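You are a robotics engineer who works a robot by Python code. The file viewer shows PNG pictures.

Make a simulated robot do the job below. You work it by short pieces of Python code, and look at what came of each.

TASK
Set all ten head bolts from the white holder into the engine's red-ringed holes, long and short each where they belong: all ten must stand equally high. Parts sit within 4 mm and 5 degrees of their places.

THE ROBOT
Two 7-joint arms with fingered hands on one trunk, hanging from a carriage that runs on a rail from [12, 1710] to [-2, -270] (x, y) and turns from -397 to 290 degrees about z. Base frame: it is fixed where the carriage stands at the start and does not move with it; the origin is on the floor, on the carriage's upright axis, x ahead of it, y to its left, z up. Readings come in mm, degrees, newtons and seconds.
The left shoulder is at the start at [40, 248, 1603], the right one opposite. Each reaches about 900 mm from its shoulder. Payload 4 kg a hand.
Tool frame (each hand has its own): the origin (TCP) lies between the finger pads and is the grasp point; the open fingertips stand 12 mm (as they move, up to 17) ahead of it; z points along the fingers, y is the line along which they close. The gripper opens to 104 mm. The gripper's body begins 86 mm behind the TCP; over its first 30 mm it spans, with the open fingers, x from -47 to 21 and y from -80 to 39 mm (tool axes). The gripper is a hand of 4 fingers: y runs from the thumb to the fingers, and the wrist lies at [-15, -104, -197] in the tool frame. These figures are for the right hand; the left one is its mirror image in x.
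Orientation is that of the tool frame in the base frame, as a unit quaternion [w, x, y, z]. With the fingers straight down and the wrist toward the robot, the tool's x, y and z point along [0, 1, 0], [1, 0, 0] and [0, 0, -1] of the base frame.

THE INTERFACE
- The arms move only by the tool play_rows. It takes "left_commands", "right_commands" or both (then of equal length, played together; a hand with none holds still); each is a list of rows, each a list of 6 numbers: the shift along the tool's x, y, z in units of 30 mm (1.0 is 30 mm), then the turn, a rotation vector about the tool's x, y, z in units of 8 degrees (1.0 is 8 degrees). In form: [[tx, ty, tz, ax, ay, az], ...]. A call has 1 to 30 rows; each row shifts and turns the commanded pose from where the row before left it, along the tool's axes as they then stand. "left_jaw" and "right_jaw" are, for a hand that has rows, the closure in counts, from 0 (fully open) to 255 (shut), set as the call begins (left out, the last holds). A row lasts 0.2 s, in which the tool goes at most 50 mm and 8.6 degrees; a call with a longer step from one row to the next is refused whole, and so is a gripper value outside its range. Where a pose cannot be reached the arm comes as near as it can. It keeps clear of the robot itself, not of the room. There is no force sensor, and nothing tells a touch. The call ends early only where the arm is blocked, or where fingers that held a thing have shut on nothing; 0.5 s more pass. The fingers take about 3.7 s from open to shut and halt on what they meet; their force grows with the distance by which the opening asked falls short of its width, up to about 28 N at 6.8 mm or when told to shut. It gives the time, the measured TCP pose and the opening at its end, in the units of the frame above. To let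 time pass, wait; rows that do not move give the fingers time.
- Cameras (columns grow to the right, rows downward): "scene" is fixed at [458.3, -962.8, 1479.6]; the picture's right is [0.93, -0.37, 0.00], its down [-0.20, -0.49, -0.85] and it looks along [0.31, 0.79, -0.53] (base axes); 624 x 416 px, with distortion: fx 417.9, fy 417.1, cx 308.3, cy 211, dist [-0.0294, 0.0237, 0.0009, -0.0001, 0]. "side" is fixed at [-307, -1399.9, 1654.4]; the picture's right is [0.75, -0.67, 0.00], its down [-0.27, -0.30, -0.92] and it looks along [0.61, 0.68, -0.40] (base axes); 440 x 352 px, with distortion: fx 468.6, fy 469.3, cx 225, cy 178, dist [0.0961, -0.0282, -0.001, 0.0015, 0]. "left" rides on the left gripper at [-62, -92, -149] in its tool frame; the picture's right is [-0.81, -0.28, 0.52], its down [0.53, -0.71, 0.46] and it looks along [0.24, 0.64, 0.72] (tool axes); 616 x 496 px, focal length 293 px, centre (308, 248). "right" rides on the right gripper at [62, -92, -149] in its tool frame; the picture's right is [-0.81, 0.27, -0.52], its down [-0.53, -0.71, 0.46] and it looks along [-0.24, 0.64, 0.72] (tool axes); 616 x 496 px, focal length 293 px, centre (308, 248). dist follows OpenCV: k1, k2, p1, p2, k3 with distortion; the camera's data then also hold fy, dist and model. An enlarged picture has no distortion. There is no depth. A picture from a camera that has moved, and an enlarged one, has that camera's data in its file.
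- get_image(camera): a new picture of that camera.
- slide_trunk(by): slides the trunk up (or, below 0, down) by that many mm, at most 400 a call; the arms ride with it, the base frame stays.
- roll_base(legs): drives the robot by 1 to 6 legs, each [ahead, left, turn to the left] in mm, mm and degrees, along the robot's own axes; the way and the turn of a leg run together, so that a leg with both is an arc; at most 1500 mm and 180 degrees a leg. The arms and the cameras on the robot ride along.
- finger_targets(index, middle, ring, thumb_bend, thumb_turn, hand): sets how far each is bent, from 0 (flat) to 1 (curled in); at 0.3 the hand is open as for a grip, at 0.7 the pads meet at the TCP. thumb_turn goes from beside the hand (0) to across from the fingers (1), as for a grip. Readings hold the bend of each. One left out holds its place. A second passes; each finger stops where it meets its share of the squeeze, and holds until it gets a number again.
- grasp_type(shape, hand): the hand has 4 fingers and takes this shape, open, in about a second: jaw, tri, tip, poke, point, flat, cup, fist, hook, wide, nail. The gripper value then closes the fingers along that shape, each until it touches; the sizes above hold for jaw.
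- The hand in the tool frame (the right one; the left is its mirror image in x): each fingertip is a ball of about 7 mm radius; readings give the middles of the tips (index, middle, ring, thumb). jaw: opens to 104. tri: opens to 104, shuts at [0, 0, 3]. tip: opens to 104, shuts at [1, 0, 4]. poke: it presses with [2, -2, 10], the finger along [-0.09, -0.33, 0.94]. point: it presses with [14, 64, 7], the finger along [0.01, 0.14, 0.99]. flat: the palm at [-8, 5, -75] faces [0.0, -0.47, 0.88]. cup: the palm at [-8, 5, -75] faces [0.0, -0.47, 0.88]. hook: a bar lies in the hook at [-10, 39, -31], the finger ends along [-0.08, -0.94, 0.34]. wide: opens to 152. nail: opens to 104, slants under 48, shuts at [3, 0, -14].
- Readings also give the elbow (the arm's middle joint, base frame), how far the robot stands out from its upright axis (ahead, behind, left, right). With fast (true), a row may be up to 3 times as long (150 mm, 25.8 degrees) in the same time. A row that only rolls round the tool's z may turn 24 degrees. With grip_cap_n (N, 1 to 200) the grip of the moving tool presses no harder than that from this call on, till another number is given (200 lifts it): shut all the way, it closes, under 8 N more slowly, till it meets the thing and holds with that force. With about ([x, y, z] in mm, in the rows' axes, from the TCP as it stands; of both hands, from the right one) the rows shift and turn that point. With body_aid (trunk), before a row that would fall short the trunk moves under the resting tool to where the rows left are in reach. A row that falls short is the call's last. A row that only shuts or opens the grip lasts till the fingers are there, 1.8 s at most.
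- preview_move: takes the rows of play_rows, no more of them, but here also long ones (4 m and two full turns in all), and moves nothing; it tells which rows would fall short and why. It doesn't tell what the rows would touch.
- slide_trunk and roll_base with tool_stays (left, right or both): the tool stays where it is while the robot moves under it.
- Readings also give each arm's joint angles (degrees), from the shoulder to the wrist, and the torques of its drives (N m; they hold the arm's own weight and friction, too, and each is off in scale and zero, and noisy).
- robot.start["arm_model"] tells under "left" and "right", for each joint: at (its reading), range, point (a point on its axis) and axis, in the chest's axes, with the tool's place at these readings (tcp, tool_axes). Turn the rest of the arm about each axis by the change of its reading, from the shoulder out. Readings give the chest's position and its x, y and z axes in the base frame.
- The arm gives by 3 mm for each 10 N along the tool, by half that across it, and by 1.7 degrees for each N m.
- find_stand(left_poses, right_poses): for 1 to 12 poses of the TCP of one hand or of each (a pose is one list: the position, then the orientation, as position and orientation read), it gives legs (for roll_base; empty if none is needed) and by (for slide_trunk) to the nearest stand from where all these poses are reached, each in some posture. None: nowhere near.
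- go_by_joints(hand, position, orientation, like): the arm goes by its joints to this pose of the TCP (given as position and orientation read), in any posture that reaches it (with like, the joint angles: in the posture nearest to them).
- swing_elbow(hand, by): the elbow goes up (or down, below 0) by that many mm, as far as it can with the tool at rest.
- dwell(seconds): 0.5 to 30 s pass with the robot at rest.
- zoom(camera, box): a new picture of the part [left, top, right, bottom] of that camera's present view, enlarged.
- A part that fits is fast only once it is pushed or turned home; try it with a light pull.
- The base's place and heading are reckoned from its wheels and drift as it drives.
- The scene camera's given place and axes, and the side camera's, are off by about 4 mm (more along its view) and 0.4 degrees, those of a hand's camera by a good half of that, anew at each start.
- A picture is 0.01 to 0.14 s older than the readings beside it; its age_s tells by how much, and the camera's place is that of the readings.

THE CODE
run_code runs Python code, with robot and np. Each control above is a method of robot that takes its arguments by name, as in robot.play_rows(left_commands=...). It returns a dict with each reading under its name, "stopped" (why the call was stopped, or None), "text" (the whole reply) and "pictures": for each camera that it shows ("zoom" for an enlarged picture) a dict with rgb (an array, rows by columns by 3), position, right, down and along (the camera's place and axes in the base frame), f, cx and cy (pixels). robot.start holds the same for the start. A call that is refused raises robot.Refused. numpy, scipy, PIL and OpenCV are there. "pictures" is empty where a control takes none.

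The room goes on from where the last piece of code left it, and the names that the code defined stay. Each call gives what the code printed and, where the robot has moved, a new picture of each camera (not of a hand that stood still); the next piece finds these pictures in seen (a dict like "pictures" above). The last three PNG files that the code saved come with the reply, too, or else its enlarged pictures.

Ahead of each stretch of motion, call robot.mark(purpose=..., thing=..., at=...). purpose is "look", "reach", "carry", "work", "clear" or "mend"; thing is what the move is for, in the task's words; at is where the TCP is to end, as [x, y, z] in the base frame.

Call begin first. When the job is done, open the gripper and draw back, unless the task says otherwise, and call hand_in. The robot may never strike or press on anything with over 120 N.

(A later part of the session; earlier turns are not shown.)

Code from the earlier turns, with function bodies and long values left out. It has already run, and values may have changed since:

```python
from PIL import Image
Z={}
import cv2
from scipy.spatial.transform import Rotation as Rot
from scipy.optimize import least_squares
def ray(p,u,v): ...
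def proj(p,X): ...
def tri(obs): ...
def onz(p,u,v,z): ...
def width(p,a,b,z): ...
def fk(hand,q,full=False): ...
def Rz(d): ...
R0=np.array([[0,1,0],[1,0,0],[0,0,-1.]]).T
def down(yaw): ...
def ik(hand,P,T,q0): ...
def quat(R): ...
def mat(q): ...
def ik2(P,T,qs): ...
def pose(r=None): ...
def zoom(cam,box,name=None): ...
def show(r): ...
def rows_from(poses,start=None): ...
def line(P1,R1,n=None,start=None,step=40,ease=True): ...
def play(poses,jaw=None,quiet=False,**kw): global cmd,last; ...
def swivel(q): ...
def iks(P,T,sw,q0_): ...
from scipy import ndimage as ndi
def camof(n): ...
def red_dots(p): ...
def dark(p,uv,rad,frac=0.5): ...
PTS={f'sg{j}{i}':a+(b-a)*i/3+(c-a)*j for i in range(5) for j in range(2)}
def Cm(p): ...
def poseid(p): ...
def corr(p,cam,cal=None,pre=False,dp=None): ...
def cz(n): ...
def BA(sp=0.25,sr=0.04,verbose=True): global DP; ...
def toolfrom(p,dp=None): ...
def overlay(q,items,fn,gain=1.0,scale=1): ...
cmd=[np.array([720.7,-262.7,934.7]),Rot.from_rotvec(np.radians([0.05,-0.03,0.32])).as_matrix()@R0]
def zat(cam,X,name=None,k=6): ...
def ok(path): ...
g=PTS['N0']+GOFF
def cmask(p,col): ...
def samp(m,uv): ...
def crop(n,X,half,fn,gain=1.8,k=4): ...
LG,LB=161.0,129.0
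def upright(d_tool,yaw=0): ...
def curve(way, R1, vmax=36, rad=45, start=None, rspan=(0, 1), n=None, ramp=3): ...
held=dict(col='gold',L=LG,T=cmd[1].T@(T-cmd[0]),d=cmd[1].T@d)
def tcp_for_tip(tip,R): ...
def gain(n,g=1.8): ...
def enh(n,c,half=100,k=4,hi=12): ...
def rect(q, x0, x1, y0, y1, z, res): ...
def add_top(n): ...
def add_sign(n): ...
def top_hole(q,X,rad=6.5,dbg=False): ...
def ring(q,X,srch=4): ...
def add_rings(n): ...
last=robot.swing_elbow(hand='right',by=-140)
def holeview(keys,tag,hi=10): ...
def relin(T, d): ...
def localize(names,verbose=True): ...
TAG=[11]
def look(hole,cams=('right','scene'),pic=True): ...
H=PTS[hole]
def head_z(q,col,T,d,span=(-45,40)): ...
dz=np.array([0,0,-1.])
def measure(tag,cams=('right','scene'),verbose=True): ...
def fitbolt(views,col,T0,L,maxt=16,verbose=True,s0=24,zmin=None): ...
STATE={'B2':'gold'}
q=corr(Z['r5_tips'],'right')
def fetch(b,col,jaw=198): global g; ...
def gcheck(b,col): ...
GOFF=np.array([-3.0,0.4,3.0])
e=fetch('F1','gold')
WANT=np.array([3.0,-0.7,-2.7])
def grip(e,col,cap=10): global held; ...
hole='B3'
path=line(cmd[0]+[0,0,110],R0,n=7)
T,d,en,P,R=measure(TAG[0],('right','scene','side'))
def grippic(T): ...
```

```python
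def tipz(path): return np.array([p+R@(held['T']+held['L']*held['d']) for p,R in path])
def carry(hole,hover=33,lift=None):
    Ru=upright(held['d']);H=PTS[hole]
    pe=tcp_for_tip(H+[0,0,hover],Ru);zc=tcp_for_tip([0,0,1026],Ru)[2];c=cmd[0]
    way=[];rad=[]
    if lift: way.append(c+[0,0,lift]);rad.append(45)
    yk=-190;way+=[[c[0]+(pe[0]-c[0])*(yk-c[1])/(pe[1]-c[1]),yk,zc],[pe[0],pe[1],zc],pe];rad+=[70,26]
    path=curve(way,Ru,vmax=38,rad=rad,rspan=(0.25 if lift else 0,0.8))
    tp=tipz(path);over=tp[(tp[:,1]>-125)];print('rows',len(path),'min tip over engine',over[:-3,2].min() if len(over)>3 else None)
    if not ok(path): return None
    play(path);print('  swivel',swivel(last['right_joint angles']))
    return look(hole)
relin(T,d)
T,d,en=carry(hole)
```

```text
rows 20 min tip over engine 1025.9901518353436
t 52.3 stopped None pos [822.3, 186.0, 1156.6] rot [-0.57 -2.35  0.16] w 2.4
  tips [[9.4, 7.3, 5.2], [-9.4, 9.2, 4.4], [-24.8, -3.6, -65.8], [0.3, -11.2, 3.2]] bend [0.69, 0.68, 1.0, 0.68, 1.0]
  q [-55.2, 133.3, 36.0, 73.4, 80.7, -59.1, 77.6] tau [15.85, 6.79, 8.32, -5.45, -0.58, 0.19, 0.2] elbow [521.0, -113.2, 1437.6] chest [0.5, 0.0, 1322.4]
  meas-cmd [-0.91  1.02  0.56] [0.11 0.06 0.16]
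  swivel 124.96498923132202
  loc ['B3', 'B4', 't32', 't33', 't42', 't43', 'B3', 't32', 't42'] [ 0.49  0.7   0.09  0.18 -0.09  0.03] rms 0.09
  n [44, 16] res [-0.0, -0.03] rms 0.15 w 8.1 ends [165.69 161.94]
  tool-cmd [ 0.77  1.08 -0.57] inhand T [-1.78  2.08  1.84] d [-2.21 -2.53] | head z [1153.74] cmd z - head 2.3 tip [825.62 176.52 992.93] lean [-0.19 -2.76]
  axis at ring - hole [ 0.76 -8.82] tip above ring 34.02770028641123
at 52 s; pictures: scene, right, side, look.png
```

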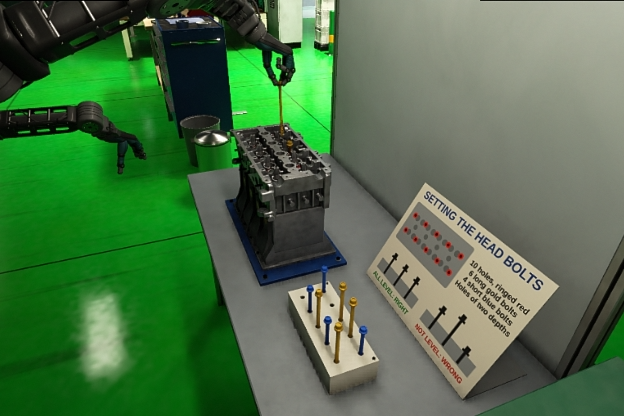

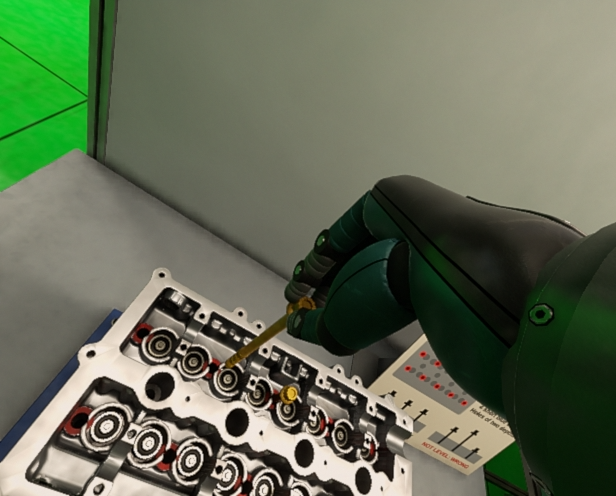

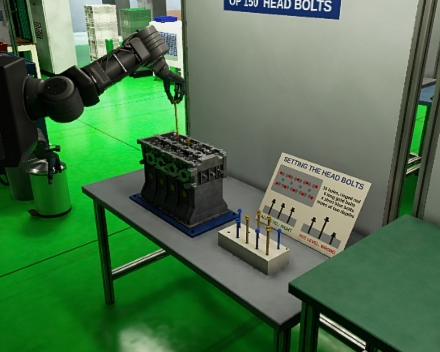

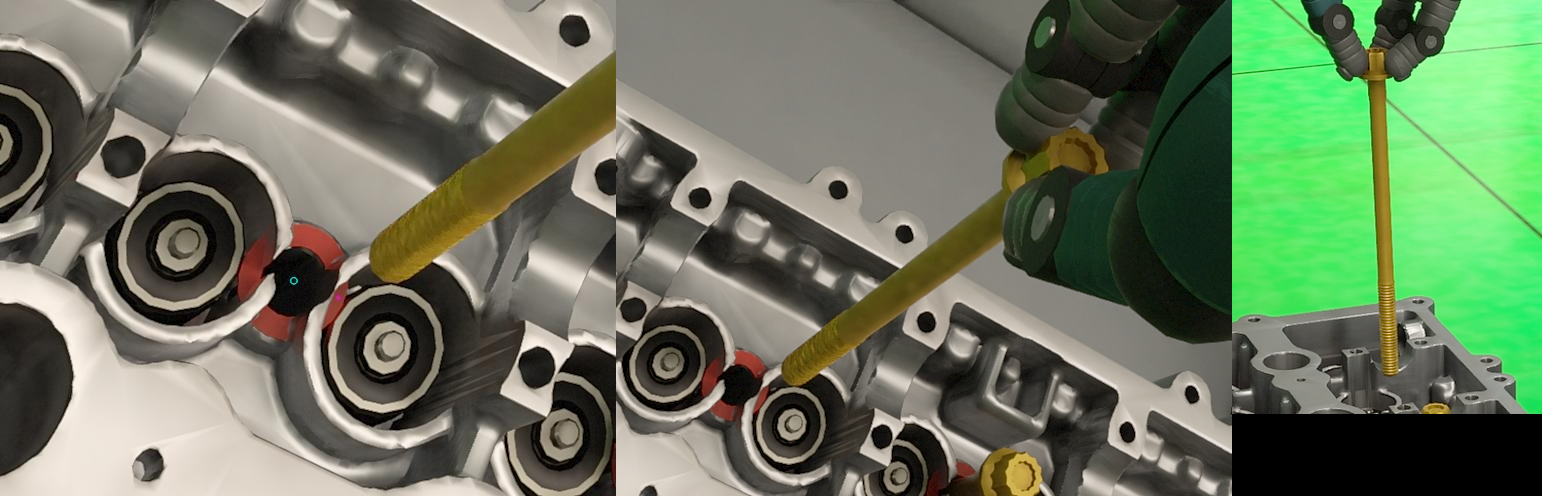

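```python
import inspect
def cmask(p,col):
    im=cv2.GaussianBlur(p['rgb'].astype(np.float32),(0,0),0.6);R_,G_,B_=im[...,0],im[...,1],im[...,2]
    if col=='gold':
        s=((R_+G_)/2-B_)/((R_+G_)/2+6)
        return np.clip((s-0.42)/0.25,0,1)*(G_>0.45*R_)*np.clip((2.3-G_/(R_+1))/1.0,0,1)*(R_>1.3*B_)
    s=(B_-R_)/(B_+6)
    return np.clip((s-0.15)/0.35,0,1)*np.clip((1.9-G_/(B_+1))/1.0,0,1)
ALL=('right','scene','side')
T,d,en=look(hole,ALL,pic=False)
def align(hole,T,d,h=12):
    relin(T,d);Ru=upright(held['d'])
    path=line(tcp_for_tip(PTS[hole]+[0,0,h],Ru),Ru,n=4)
    if not ok(path+line(path[-1][0]-[0,0,128],Ru,n=6,start=path[-1])): return None
    play(path);return look(hole,ALL)
T,d,en=align(hole,T,d)
```

```text
loc ['B3', 'B4', 't32', 't33', 't42', 't43', 'B3', 't32', 't42'] [ 0.49  0.68  0.09  0.18 -0.09  0.02] rms 0.08
  n [43, 47, 22] res [-0.03, -0.12, 0.32] rms 0.23 w 7.8 ends [164.74 162.03 161.83]
  tool-cmd [ 0.78  1.08 -0.58] inhand T [-1.88  2.17  1.98] d [-2.11 -2.63] | head z [1153.59] cmd z - head 2.45 tip [825.42 176.71 992.77] lean [-0.29 -2.65]
  axis at ring - hole [ 0.51 -8.55] tip above ring 33.86793392004222
t 53.4 stopped None pos [820.4, 185.6, 1134.0] rot [ 2.03 -2.67  0.  ] w 1.2
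  tips [[9.4, 6.0, 3.8], [-8.1, 9.1, 3.5], [-24.8, -3.6, -65.8], [-0.6, -12.0, 2.9]] bend [0.7, 0.68, 1.0, 0.68, 1.0]
  q [-55.8, 131.5, 35.1, 76.2, 77.7, -55.7, 82.3] tau [14.63, 6.88, 8.87, -5.33, -0.6, 0.21, 0.18] elbow [524.0, -120.4, 1430.9] chest [0.6, 0.0, 1322.4]
  meas-cmd [-1.29  1.2  -0.37] [0.05 0.02 0.  ]
  loc ['B4', 't32', 't33', 't42', 't43', 'B3', 't32', 't33', 't42'] [ 2.28 -0.82 -0.53 -0.04 -0.07  0.06] rms 0.08
  n [46, 48, 19] res [-0.03, -0.13, 0.36] rms 0.23 w 7.8 ends [163.28 161.14 160.35]
  tool-cmd [-0.13 -0.17 -0.16] inhand T [-2.    1.42  1.71] d [-0.08 -0.38] | head z [1132.5] cmd z - head 1.87 tip [829.72 187.69 971.73] lean [2.37 1.92]
  axis at ring - hole [5.51 4.42] tip above ring 12.831329746401252
at 53 s; pictures: scene, right, side, look.png
```

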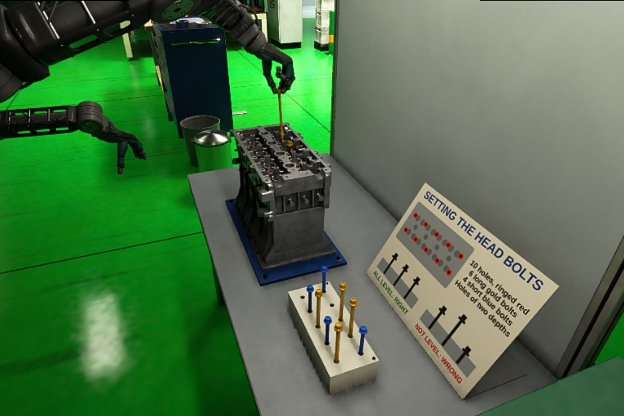

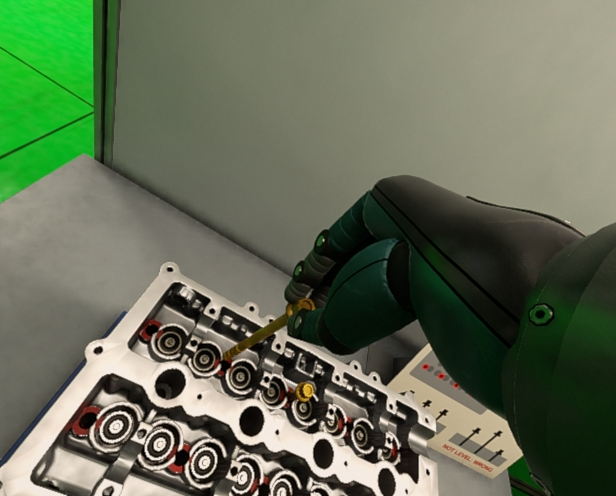

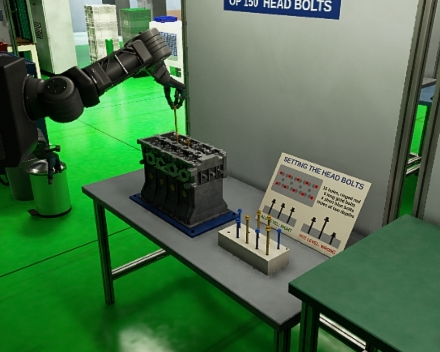

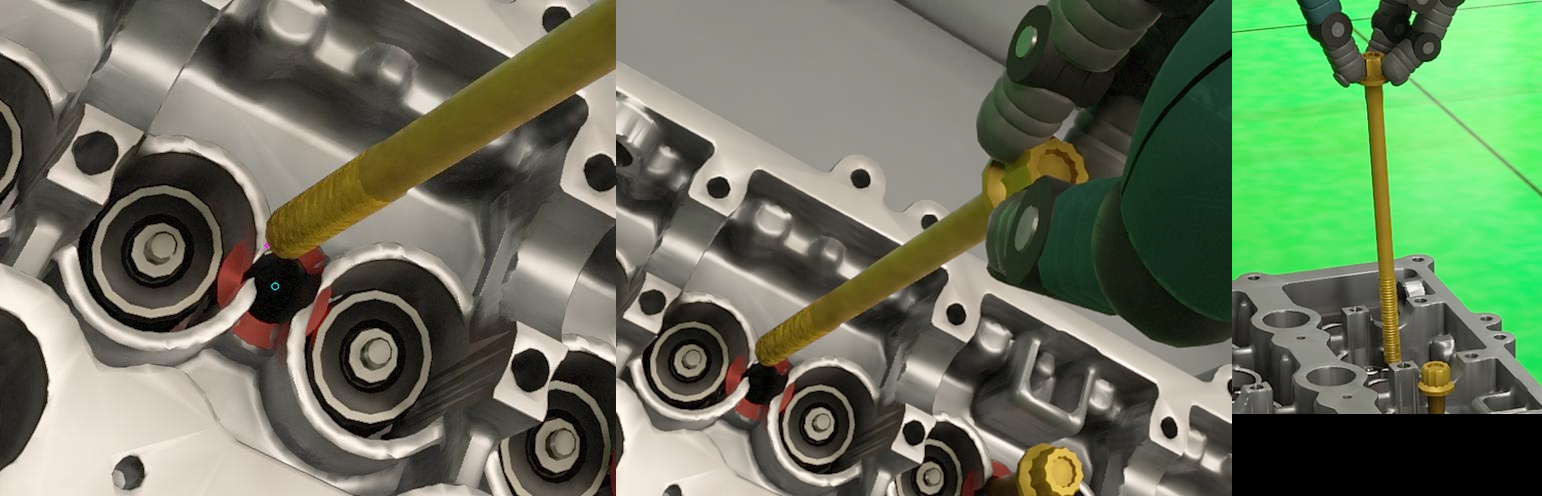

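```python
for i in range(5):
    last=robot.dwell(seconds=0.5);print(last['time_s'],last['right_gripper_width'],last['right_fingertips'])
    TAG[0]+=1;T,d,en,P,R=measure(TAG[0],ALL)
grippic(T)
```

```text
53.9 1.2 [[9.4, 6.0, 3.8], [-8.1, 9.1, 3.5], [-24.8, -3.6, -65.8], [-0.6, -11.3, 3.2]]
  n [46, 49, 18] res [0.06, -0.12, 0.56] rms 0.47 w 7.9 ends [169.59 161.03 159.85]
  tool-cmd [-2.74  0.65 -0.05] inhand T [-3.35  3.4   2.14] d [ 0.07 -0.39] | head z [1132.22] cmd z - head 2.15 tip [828.78 187.71 971.46] lean [2.26 2.11]
54.4 1.2 [[10.0, 7.2, 4.7], [-8.1, 9.1, 3.5], [-24.8, -3.6, -65.8], [-0.6, -11.3, 3.2]]
  n [45, 50, 20] res [-0.04, -0.14, 0.54] rms 0.30 w 7.9 ends [171.01 160.68 159.4 ]
  tool-cmd [-2.65  0.54  0.05] inhand T [-3.    3.65  2.15] d [-0.57 -0.87] | head z [1132.34] cmd z - head 2.03 tip [827.79 186.17 971.47] lean [1.78 1.48]
54.9 1.2 [[10.0, 7.2, 4.7], [-8.1, 9.1, 3.5], [-24.8, -3.6, -65.8], [-0.6, -11.3, 3.2]]
  n [45, 50, 18] res [-0.03, -0.14, 0.58] rms 0.30 w 7.9 ends [171.31 160.78 159.4 ]
  tool-cmd [-2.73  0.65  0.06] inhand T [-3.05  3.74  2.1 ] d [-0.57 -0.88] | head z [1132.39] cmd z - head 1.98 tip [827.78 186.23 971.52] lean [1.78 1.48]
55.5 1.2 [[10.0, 7.2, 4.7], [-8.1, 9.1, 3.5], [-24.8, -3.6, -65.8], [-0.6, -11.3, 3.2]]
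  n [45, 50, 19] res [-0.04, -0.14, 0.57] rms 0.30 w 7.9 ends [170.61 160.78 159.5 ]
  tool-cmd [-2.73  0.65  0.06] inhand T [-3.07  3.71  2.1 ] d [-0.56 -0.87] | head z [1132.39] cmd z - head 1.98 tip [827.79 186.25 971.53] lean [1.79 1.49]
56.0 1.2 [[10.0, 7.2, 4.7], [-8.1, 9.1, 3.5], [-24.8, -3.6, -65.8], [-0.6, -11.3, 3.2]]
  n [45, 50, 19] res [-0.03, -0.14, 0.52] rms 0.29 w 8.0 ends [171.11 160.78 159.4 ]
  tool-cmd [-2.73  0.65  0.06] inhand T [-3.05  3.71  2.15] d [-0.56 -0.87] | head z [1132.34] cmd z - head 2.03 tip [827.77 186.26 971.47] lean [1.78 1.49]
at 56 s; pictures: scene, side, grip.png
```

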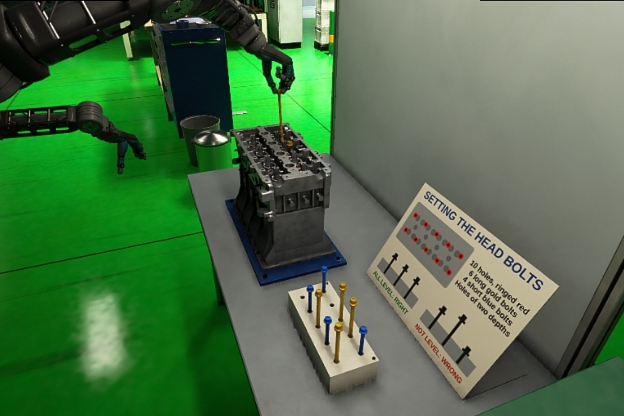

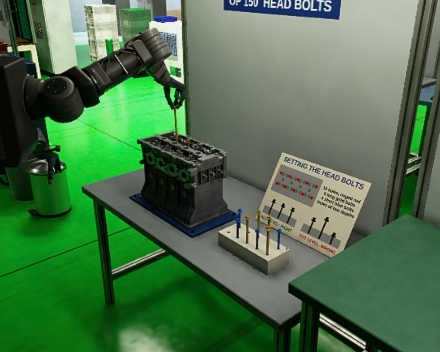

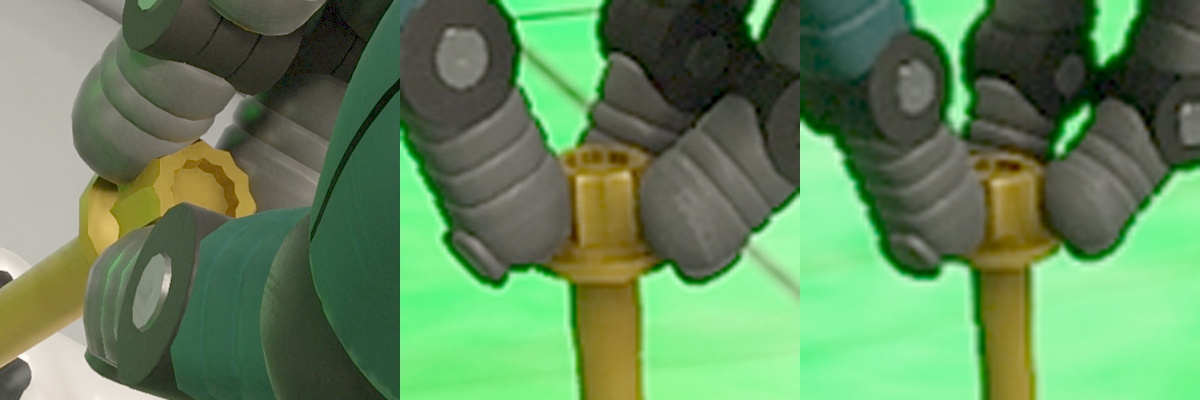

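```python
def tiperr(hole,T,d):
    return (T+held['L']*d-PTS[hole])[:2]
def enter(hole,T,d,depth=22):
    relin(T,d);H=PTS[hole];Ru=upright(held['d']);R1=cmd[1];tip=T+held['L']*d;h=tip[2]-H[2]
    e=np.r_[tiperr(hole,T,d)*0.25,0]
    path=[]
    if h>20: path.append((tcp_for_tip(H+e+[0,0,h*0.65],R1),R1))
    if h>9: path.append((tcp_for_tip(H+e+[0,0,8],R1),R1))
    else: path.append((tcp_for_tip(H+e+[0,0,h-2.5],R1),R1))
    path+=[(tcp_for_tip(H+e+[0,0,0],R1),R1),(tcp_for_tip(H+e+[0,0,-7],R1),R1)]
    rv=Rot.from_matrix(Ru@R1.T).as_rotvec()
    for s in (0.5,1):
        R=Rot.from_rotvec(rv*s).as_matrix()@R1;path.append((tcp_for_tip(H+[0,0,-7-(depth-7)*s],R),R))
    if not ok(path): return None
    play(path);return look(hole,ALL)
T,d,en=look(hole,ALL,pic=False)
T,d,en=align(hole,T,d,8)
print('ERR',tiperr(hole,T,d))
if fitbolt.good and np.linalg.norm(tiperr(hole,T,d))<2.0:
    T,d,en=enter(hole,T,d)
```

```text
loc ['B4', 't32', 't33', 't42', 't43', 'B3', 't32', 't42'] [ 2.   -0.2  -0.67  0.05 -0.08  0.01] rms 0.10
  n [46, 50, 19] res [-0.03, -0.09, 0.22] rms 0.20 w 7.9 ends [165.03 160.67 159.2 ]
  tool-cmd [-0.52  0.58 -0.52] inhand T [-1.79  1.8   1.85] d [-0.59 -0.85] | head z [1132.02] cmd z - head 2.35 tip [828.34 187.47 971.16] lean [1.88 1.5 ]
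  axis at ring - hole [4.   4.09] tip above ring 12.263052147980147
t 57.2 stopped None pos [823.0, 184.5, 1130.7] rot [ 0.73 -1.05  0.  ] w 1.2
  tips [[10.0, 7.2, 4.7], [-8.1, 9.1, 3.5], [-24.8, -3.6, -65.8], [-0.6, -11.3, 3.2]] bend [0.69, 0.68, 1.0, 0.68, 1.0]
  q [-57.6, 132.7, 35.9, 73.2, 80.8, -56.5, 79.0] tau [15.14, 6.65, 8.32, -5.35, -0.54, 0.24, 0.23] elbow [525.0, -111.1, 1424.1] chest [0.5, 0.0, 1322.4]
  meas-cmd [-0.45 -0.4   0.44] [ 0.25 -0.24  0.  ]
  loc ['B4', 't32', 't33', 't42', 't43', 'B3', 't32', 't42'] [ 1.85  0.17  0.03  0.05 -0.13  0.06] rms 0.09
  n [46, 49, 25] res [-0.04, -0.11, 0.24] rms 0.20 w 7.8 ends [163.62 161.88 153.82]
  tool-cmd [-0.03  0.83 -0.8 ] inhand T [-1.71  1.59  1.76] d [-0.51 -0.84] | head z [1127.71] cmd z - head 2.55 tip [825.57 184.55 966.72] lean [0.19 0.18]
  axis at ring - hole [0.86 0.87] tip above ring 7.816253661403948
ERR [0.83 0.85]
t 58.5 stopped None pos [822.2, 185.7, 1102.8] rot [ 0.16 -0.81  0.  ] w 1.2
  tips [[10.0, 7.2, 4.7], [-8.1, 9.1, 3.5], [-24.8, -3.6, -65.8], [-0.6, -11.3, 3.2]] bend [0.69, 0.68, 1.0, 0.68, 1.0]
  q [-60.7, 133.5, 35.4, 72.4, 80.0, -54.3, 80.8] tau [15.26, 6.8, 8.25, -5.46, -0.52, 0.19, 0.2] elbow [526.3, -105.8, 1414.8] chest [0.5, 0.1, 1322.4]
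  meas-cmd [-0.96  1.13  2.35] [-0.13 -0.18 -0.  ]
  loc ['B3', 'B4', 't32', 't42', 't43', 'B3', 't32', 't42'] [ 0.6  -0.19  0.2   0.02 -0.07  0.04] rms 0.08
  n [45, 48, 23] res [-0.03, -0.15, 0.4] rms 0.26 w 7.8 ends [141.22 134.52 134.79]
  tool-cmd [0.78 1.16 0.75] inhand T [-1.95  1.59  1.76] d [-0.36 -0.72] | head z [1099.46] cmd z - head 0.99 tip [825.71 183.4  938.46] lean [ 0.05 -0.14]
  axis at ring - hole [ 0.95 -0.25] tip above ring -20.43861679225074
at 58 s; pictures: scene, right, side, look.png
```

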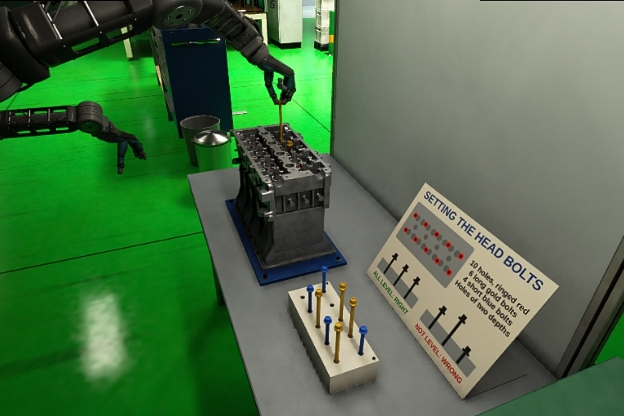

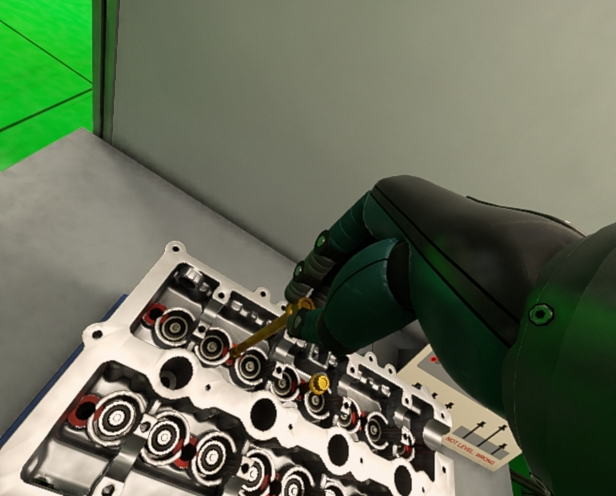

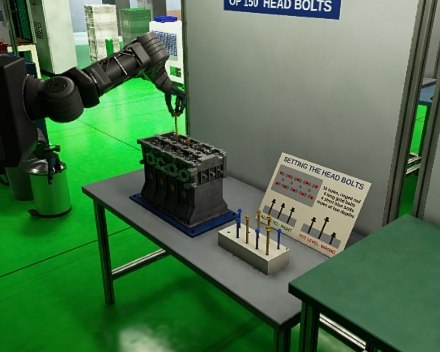

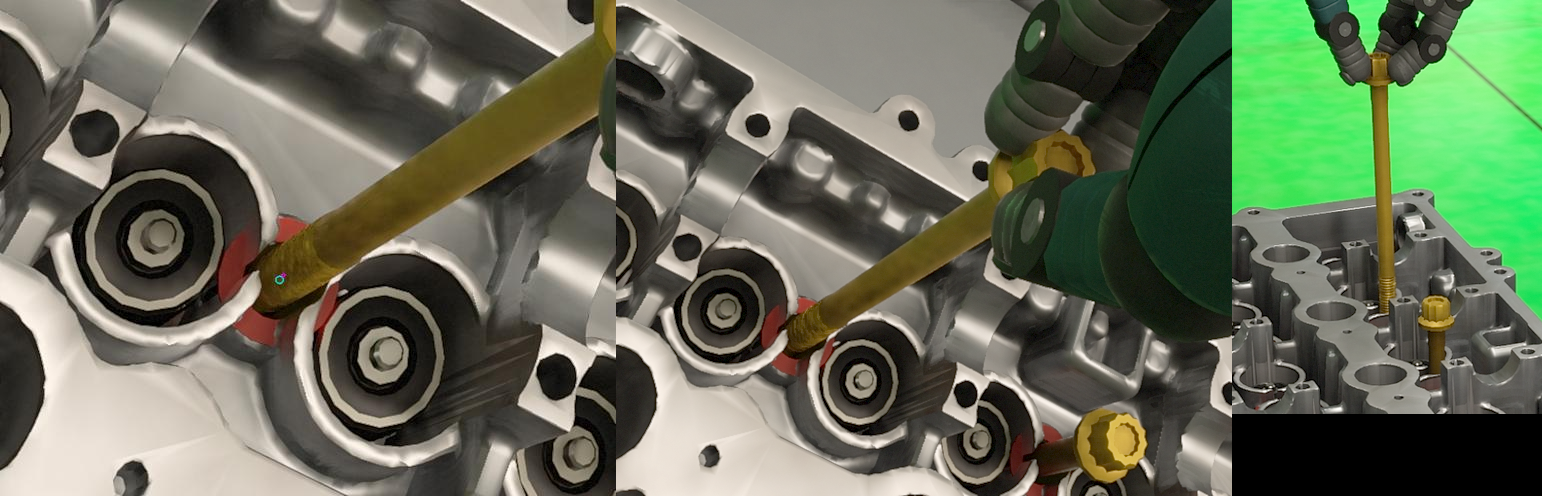

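```python
ZOK=1002.4;ZHI=ZOK+32
def lower(hole,T,d,zhead,cams=ALL):
    H=PTS[hole];Xr=T+d*(H[2]-T[2])/d[2];c=np.clip((H-(T+Xr)/2)[:2],-2,2)*0.7
    p=cmd[0]+np.r_[c,zhead-T[2]];dist=abs(zhead-T[2])
    if dist>40: fr=np.array([0.14,0.36,0.58,0.76,0.88,0.95,1.0])
    else: fr=np.array([0.3,0.7,1.0])
    path=[(cmd[0]+(p-cmd[0])*f,cmd[1]) for f in fr]
    if not ok(path): return None
    play(path);return look(hole,cams)
T,d,en=lower(hole,T,d,ZHI-5)
```

```text
t 60.1 stopped None pos [821.4, 184.9, 1030.5] rot [ 0.16 -0.81  0.  ] w 1.2
  tips [[10.0, 7.2, 4.7], [-8.1, 9.1, 3.5], [-24.8, -3.6, -65.8], [-0.6, -11.3, 3.2]] bend [0.69, 0.68, 1.0, 0.68, 1.0]
  q [-66.4, 137.8, 29.0, 70.2, 80.3, -45.6, 87.6] tau [15.92, 5.25, 6.67, -6.92, -0.37, 0.1, 0.1] elbow [529.1, -77.1, 1396.9] chest [-1.1, -0.2, 1322.8]
  meas-cmd [-1.14  0.27  0.11] [-0.13 -0.18 -0.  ]
  loc ['B3', 'B4', 't32', 't42', 't43', 'B3', 't42'] [ 1.1  -1.03 -0.09 -0.   -0.07  0.03] rms 0.10
  n [20, 45, 17] res [-0.04, -0.17, 0.33] rms 0.28 w 7.5 ends [126.62 134.42 134.74]
  tool-cmd [ 0.12  0.99 -0.06] inhand T [-0.72  1.05  2.2 ] d [-1.84 -0.3 ] | head z [1028.44 1027.84] cmd z - head 2.25 tip [825.15 180.17 867.21] lean [ 0.5  -1.69]
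  axis at ring - hole [-0.39 -0.84] tip above ring -91.68504837012404
at 60 s; pictures: scene, right, side, look.png
```

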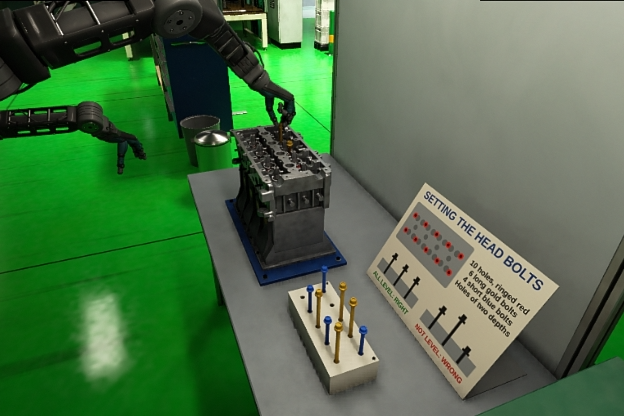

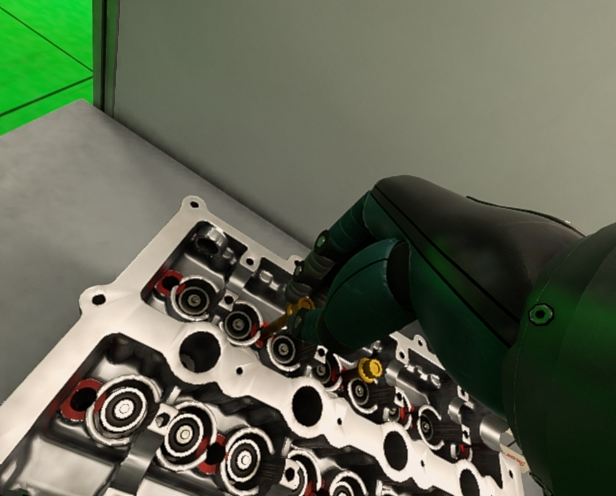

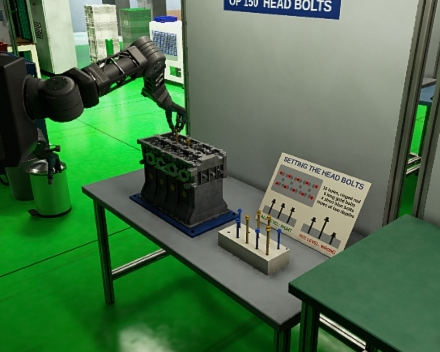

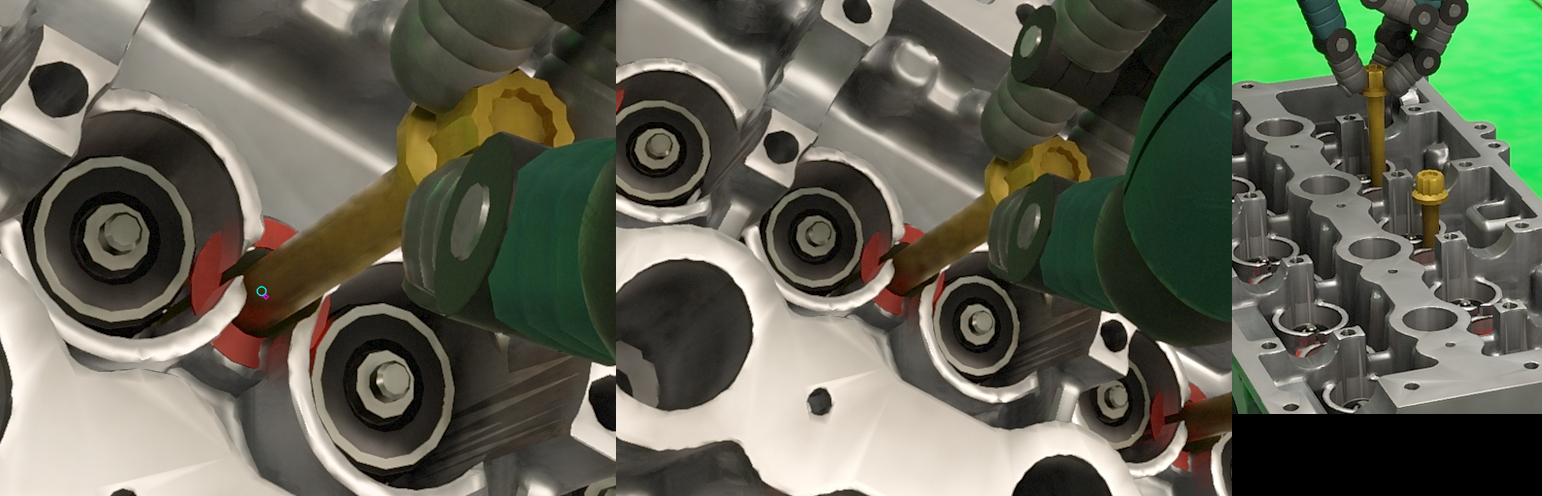

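```python
HEAD={'B2':1002.4}
def seat(hole,T):
    col=held['col'];H=PTS[hole]
    if T[2]>ZOK+6:
        path=line(cmd[0]-[0,0,T[2]-ZOK-3.5],cmd[1],n=3)
        if not ok(path): return
        play(path,quiet=True)
    robot.mark(purpose='clear',thing=('long gold' if col=='gold' else 'short blue')+' head bolt in its hole',at=[round(float(cmd[0][0]),1),round(float(cmd[0][1]),1),1050])
    play([(cmd[0],cmd[1])],jaw=198)
    zat('scene',H+[0,0,45],'sx');zat('right',H+[0,0,40],'rx',5)
    hz=head_z(cz('sx'),col,H+[0,0,44],dz,(-45,30));print('SEATED head z',hz)
    Image.fromarray(np.hstack([gain('rx',1.6)[:414],gain('sx',1.6)])).save('seat.png')
    STATE[hole]=col;HEAD[hole]=hz;return hz
hz=seat(hole,T)
```

```text
t 62.4 stopped None pos [821.2, 185.3, 1007.7] rot [ 0.16 -0.81  0.  ] w 24.7
  tips [[8.4, 19.5, 3.3], [-8.5, 18.8, 3.7], [-25.2, -7.4, -55.3], [-0.3, -20.3, 2.5]] bend [0.61, 0.61, 0.96, 0.61, 1.0]
  q [-66.3, 143.9, 19.0, 68.9, 87.0, -38.4, 90.3] tau [15.8, 4.51, 4.82, -7.33, -0.3, 0.07, 0.14] elbow [520.9, -48.0, 1404.9] chest [0.4, -0.4, 1322.7]
  meas-cmd [-1.34  0.67 -0.45] [-0.13 -0.18 -0.  ]
SEATED head z [1003.   1001.25]
at 62 s; pictures: scene, right, side, seat.png
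```

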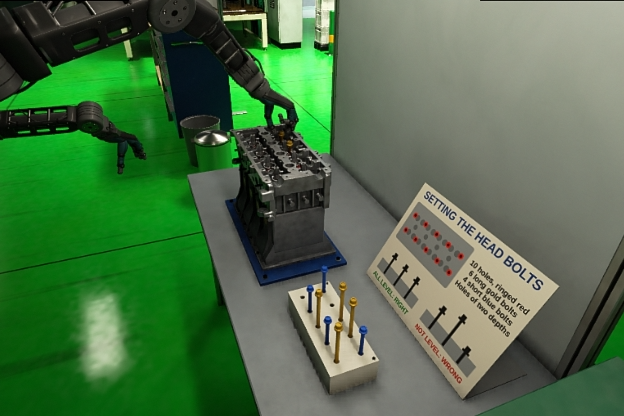

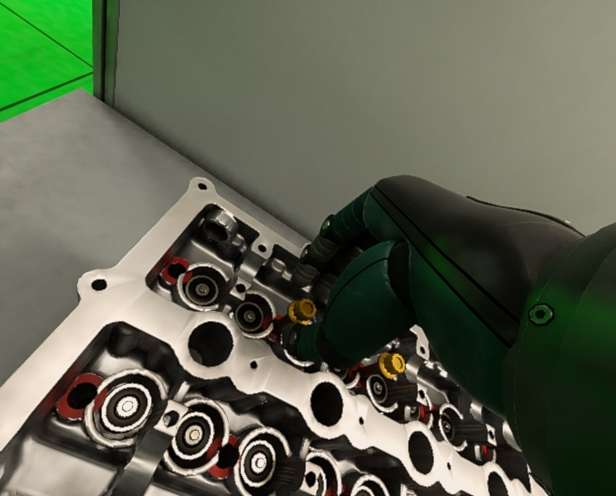

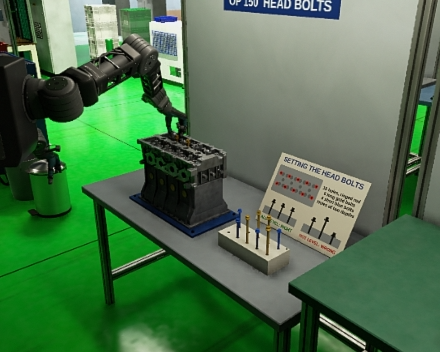

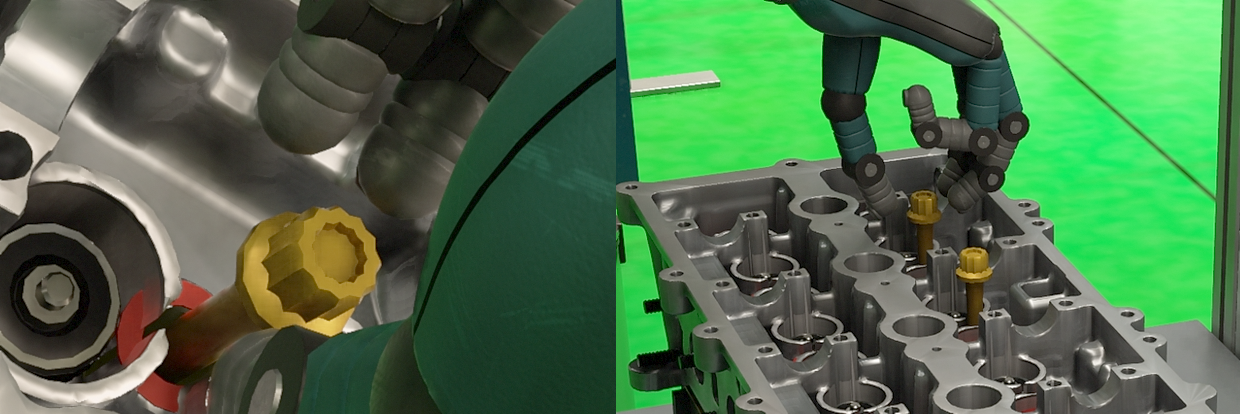

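```python
GOFF=np.array([-2.7,0.4,3.6])
e=fetch('F2','gold')
```

```text
t 66.5 stopped None pos [771.4, -366.1, 869.4] rot [-0.24  0.08  0.  ] w 24.6
  tips [[8.4, 19.5, 3.3], [-8.5, 18.8, 3.7], [-25.2, -7.5, -55.5], [-0.3, -20.3, 2.5]] bend [0.61, 0.61, 0.95, 0.61, 1.0]
  q [50.9, 101.6, -112.4, 74.1, 38.7, -1.3, 89.5] tau [1.57, 15.79, 5.64, -4.58, -0.04, -0.01, 0.11] elbow [439.2, -364.7, 1337.8] chest [0.5, -0.4, 1322.6]
  meas-cmd [-2.7   0.19 -0.05] [-0.24  0.08  0.  ]
  swivel 147.4761261772345
  n [50, 50] res [-0.0, -0.0] rms 0.04 w 7.5 ends [127.07 146.43]
  tool-cmd [-1.81  0.64 -0.41] bolt-tool [ 4.67 -1.53 -3.19] bolt-map [ 0.16 -0.5   0.  ]
at 66 s; pictures: scene, right, side, look.png
```

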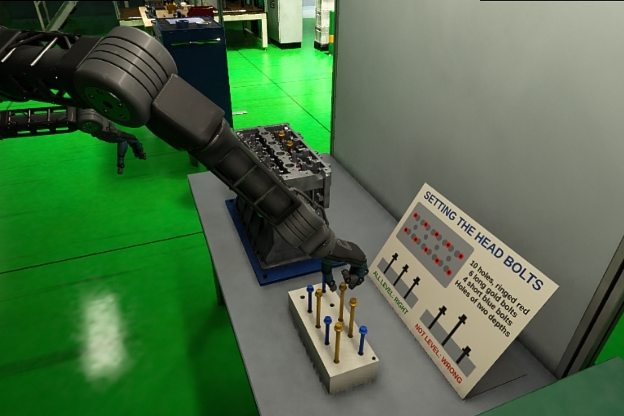

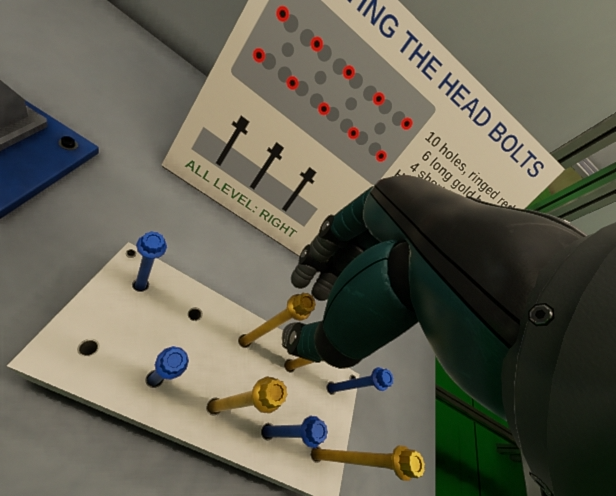

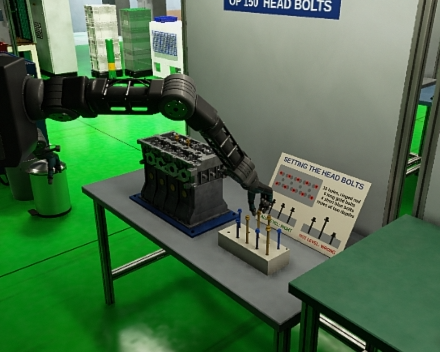

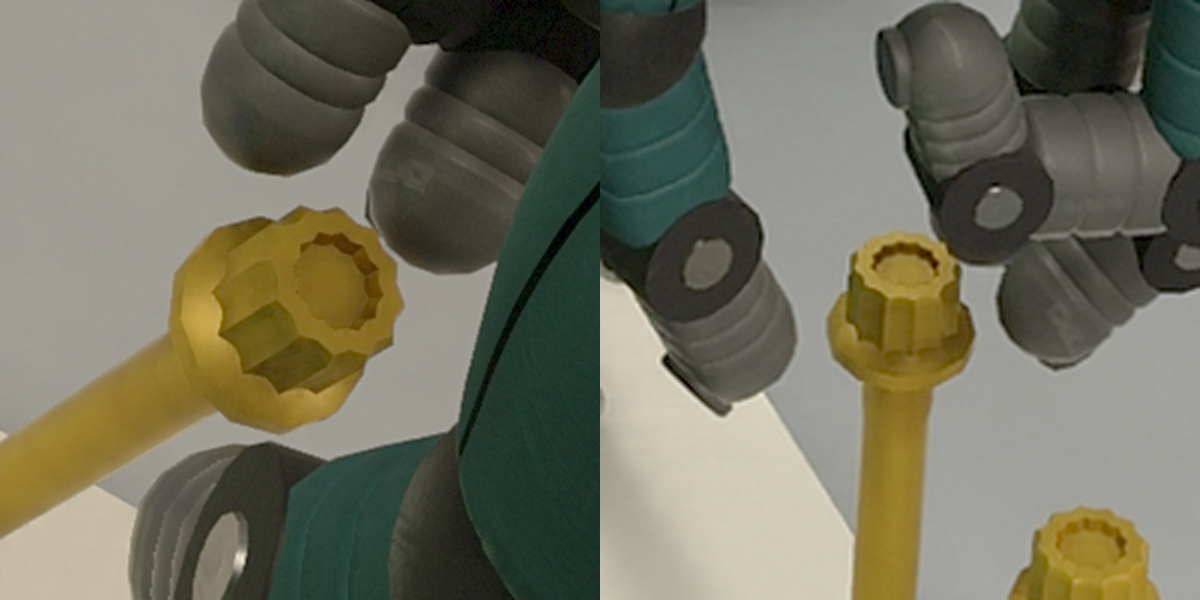

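```python
def take(e,col,hole):
    grip(e,col)
    w=last['right_gripper_width'];tp=np.array(last['right_fingertips'])
    gap=(tp[0,1]+tp[1,1])/2-tp[3,1]
    if not 17.3<gap<24: print('odd grip',gap);return None
    held['d']=np.array([0,-0.03,1.]);held['d']/=np.linalg.norm(held['d'])
    robot.mark(purpose='carry',thing=('long gold' if col=='gold' else 'short blue')+' head bolt to a red-ringed hole',at=(PTS[hole]+[-3,1,49]).round(1).tolist())
    return carry(hole,lift=150)
hole='A3'
res=take(e,'gold',hole)
if res: T,d,en=res;grippic(T)
```

```text
t 67.5 stopped None pos [773.8, -367.0, 870.7] rot [-0.24  0.08  0.  ] w 5.2
  tips [[9.0, 10.6, 4.1], [-8.9, 9.0, 5.3], [-25.2, -7.5, -55.5], [0.2, -12.7, 3.2]] bend [0.67, 0.68, 0.95, 0.67, 1.0]
  q [50.4, 101.3, -112.1, 73.5, 38.9, -1.0, 89.5] tau [1.71, 14.7, 4.74, -4.61, 0.0, 0.02, 0.13] elbow [444.0, -361.8, 1335.8] chest [0.5, -0.5, 1322.7]
  meas-cmd [-1.64 -0.04  1.64] [-0.24  0.08  0.  ]
rows 24 min tip over engine 1025.9831323525418
t 73.8 stopped None pos [739.0, 185.8, 1155.7] rot [ 0.16 -1.62 -0.08] w 5.2
  tips [[8.9, 9.9, 4.2], [-10.5, 9.8, 4.7], [-25.1, -4.1, -66.3], [0.1, -9.1, 2.1]] bend [0.68, 0.68, 1.0, 0.69, 1.0]
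  q [61.3, 56.3, -46.9, 92.9, 36.7, -97.5, 69.4] tau [13.98, 6.05, 10.49, 3.91, -0.55, 0.3, 0.08] elbow [531.6, -153.0, 1243.4] chest [0.3, -0.4, 1322.8]
  meas-cmd [-1.05  0.02  0.38] [ 0.16  0.1  -0.08]
  swivel 66.17894291882484
  loc ['A2', 'A3', 'A4', 't30', 't31', 't41', 't42', 'A3', 't31', 't41'] [-0.13  0.41  0.02  0.02  0.    0.  ] rms 0.10
  n [38, 42] res [0.03, 0.0] rms 0.18 w 7.9 ends [164.48 161.09]
  tool-cmd [0.01 0.67 0.19] inhand T [-1.05  3.53  0.72] d [-1.03 -1.  ] | head z [1154.88] cmd z - head 0.44 tip [745.12 182.85 993.91] lean [ 0.54 -0.9 ]
  axis at ring - hole [ 2.83 -1.99] tip above ring 35.01140780632181
at 74 s; pictures: scene, right, side, look.png, grip.png
```

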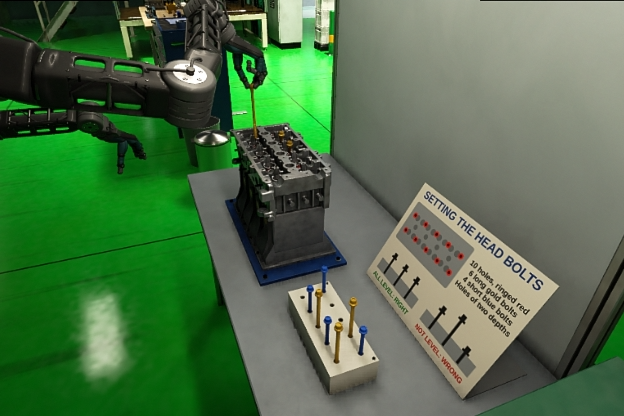

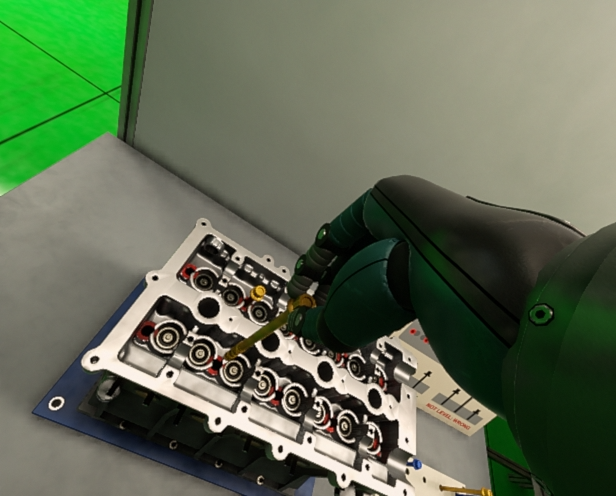

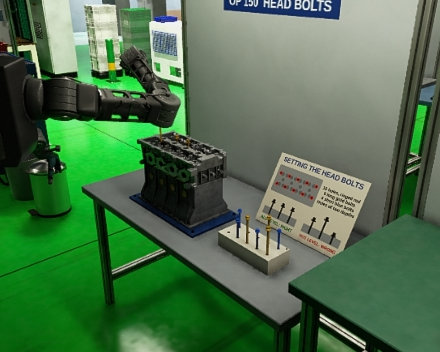

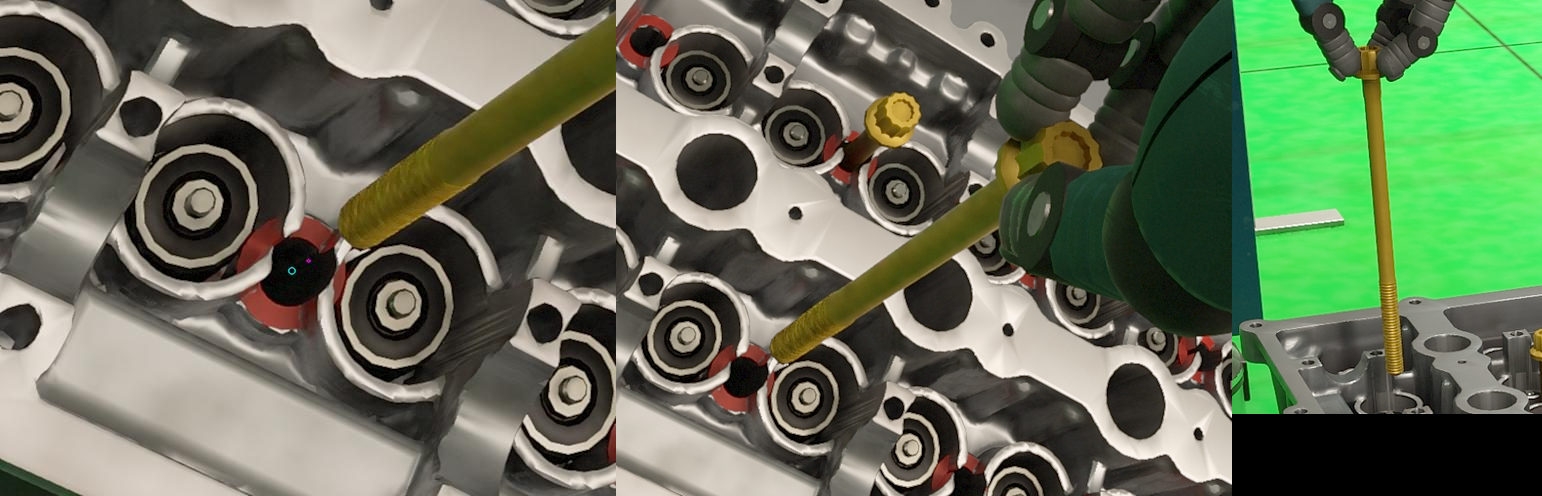

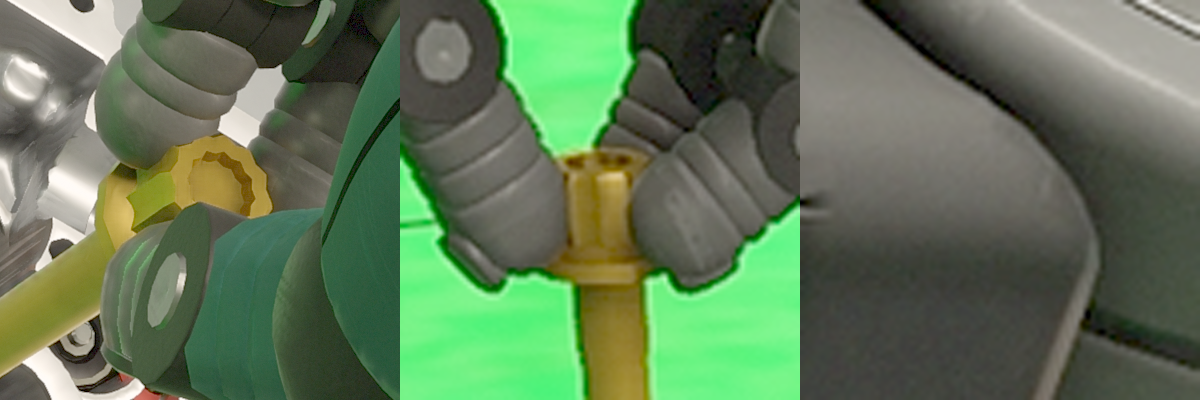

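```python
ALL=('right','scene')
def insert(hole,T,d,zhead):
    for i in range(3):
        h=T[2]+held['L']*d[2]-PTS[hole][2];err=np.linalg.norm(tiperr(hole,T,d));lean=np.degrees(np.linalg.norm(d[:2]))
        print('ERR %.1f at h %.0f lean %.1f'%(err,h,lean))
        if not fitbolt.good: print('bad fit');return None
        if (h<16 and err<2.3 and lean<2) or (err<1.2 and lean<0.8): break
        if i==2: print('not aligned');return None
        r=align(hole,T,d,10 if i==0 else 7)
        if r is None: return None
        T,d,en=r
    r=enter(hole,T,d,16)
    if r is None: return None
    T,d,en=r;H=PTS[hole];X=T+d*(H[2]-T[2])/d[2];h=T[2]+held['L']*d[2]-H[2]
    if not fitbolt.good or h>-12 or np.linalg.norm((X-H)[:2])>2.8: print('NOT IN');return None
    return lower(hole,T,d,zhead,ALL)
res=insert(hole,T,d,ZHI-5)
if res: T,d,en=res
```

```text
ERR 2.9 at h 35 lean 1.1
t 74.9 stopped None pos [738.4, 183.2, 1132.2] rot [ 0.73 -1.22  0.  ] w 5.2
  tips [[8.9, 9.9, 4.2], [-10.5, 9.8, 4.7], [-25.1, -4.1, -66.3], [0.1, -9.1, 2.1]] bend [0.68, 0.68, 1.0, 0.69, 1.0]
  q [58.1, 57.1, -46.8, 93.8, 36.4, -94.8, 71.3] tau [13.49, 6.02, 10.63, 4.9, -0.66, 0.25, 0.17] elbow [529.1, -159.9, 1237.0] chest [0.3, -0.3, 1322.8]
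  meas-cmd [-0.67 -1.47  1.82] [-0.18 -0.04 -0.  ]
  loc ['A2', 'A3', 'A4', 't30', 't31', 't41', 't42', 'A3', 't31', 't41'] [ 1.27 -0.04  0.7   0.01 -0.14 -0.02] rms 0.08
  n [45, 39] res [0.03, 0.01] rms 0.18 w 8.2 ends [164.47 160.88]
  tool-cmd [0.06 0.2  1.06] inhand T [-1.48  3.86  0.62] d [-0.88 -1.13] | head z [1130.89] cmd z - head -0.51 tip [743.63 182.91 969.9 ] lean [ 0.22 -0.17]
  axis at ring - hole [ 1.06 -1.4 ] tip above ring 10.995760965988097
ERR 1.7 at h 11 lean 0.3
t 76.3 stopped None pos [737.5, 185.0, 1103.8] rot [ 0.81 -0.65  0.  ] w 5.4
  tips [[9.2, 9.2, 2.5], [-8.3, 10.7, 3.8], [-25.1, -4.1, -66.3], [0.1, -10.3, 3.8]] bend [0.69, 0.68, 1.0, 0.69, 1.0]
  q [55.4, 57.0, -47.1, 93.2, 35.7, -92.3, 72.7] tau [13.43, 7.59, 10.39, 4.97, -0.57, 0.28, 0.2] elbow [521.5, -162.8, 1226.0] chest [0.3, -0.4, 1322.8]
  meas-cmd [-1.19 -0.56  0.4 ] [-0.26  0.3   0.  ]
  loc ['A2', 'A3', 'A4', 't30', 't31', 't40', 't41', 'A3', 't31', 't41'] [ 0.81  0.79 -0.41  0.09 -0.04  0.03] rms 0.07
  n [46, 39] res [-0.0, -0.0] rms 0.14 w 7.9 ends [142.25 136.19]
  tool-cmd [-0.01  0.49 -0.39] inhand T [-0.54  3.36  1.53] d [-0.91 -0.49] | head z [] cmd z - head 1.89 tip [742.75 185.53 940.52] lean [ 0.25 -0.  ]
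  axis at ring - hole [0.05 1.25] tip above ring -18.38216112649002
t 78.0 stopped None pos [738.2, 184.5, 1029.9] rot [ 0.89 -0.73 -0.16] w 5.3
  tips [[8.2, 9.6, 4.1], [-8.3, 10.7, 3.8], [-25.1, -4.1, -66.3], [0.1, -10.3, 3.8]] bend [0.68, 0.68, 1.0, 0.68, 1.0]
  q [49.7, 56.6, -50.2, 91.1, 32.7, -84.7, 76.9] tau [13.07, 7.66, 10.48, 4.81, -0.6, 0.29, 0.21] elbow [516.5, -167.6, 1206.5] chest [0.3, -0.4, 1322.7]
  meas-cmd [-0.67 -0.19 -1.39] [-0.18  0.23 -0.16]
  loc ['A2', 'A3', 'A4', 't30', 't40', 't41', 'A3', 't41'] [ 0.66 -0.29  0.96 -0.04 -0.08  0.02] rms 0.08
  n [34, 47] res [-0.03, 0.01] rms 0.16 w 7.5 ends [126.92 134.3 ]
  tool-cmd [-0.09  0.67 -0.77] inhand T [0.04 3.49 1.16] d [-1.09 -0.53] | head z [1029.41] cmd z - head 1.87 tip [743.07 184.83 868.42] lean [ 0.28 -0.21]
  axis at ring - hole [0.01 0.88] tip above ring -90.48276682412882
at 78 s; pictures: scene, right, side, look.png
```

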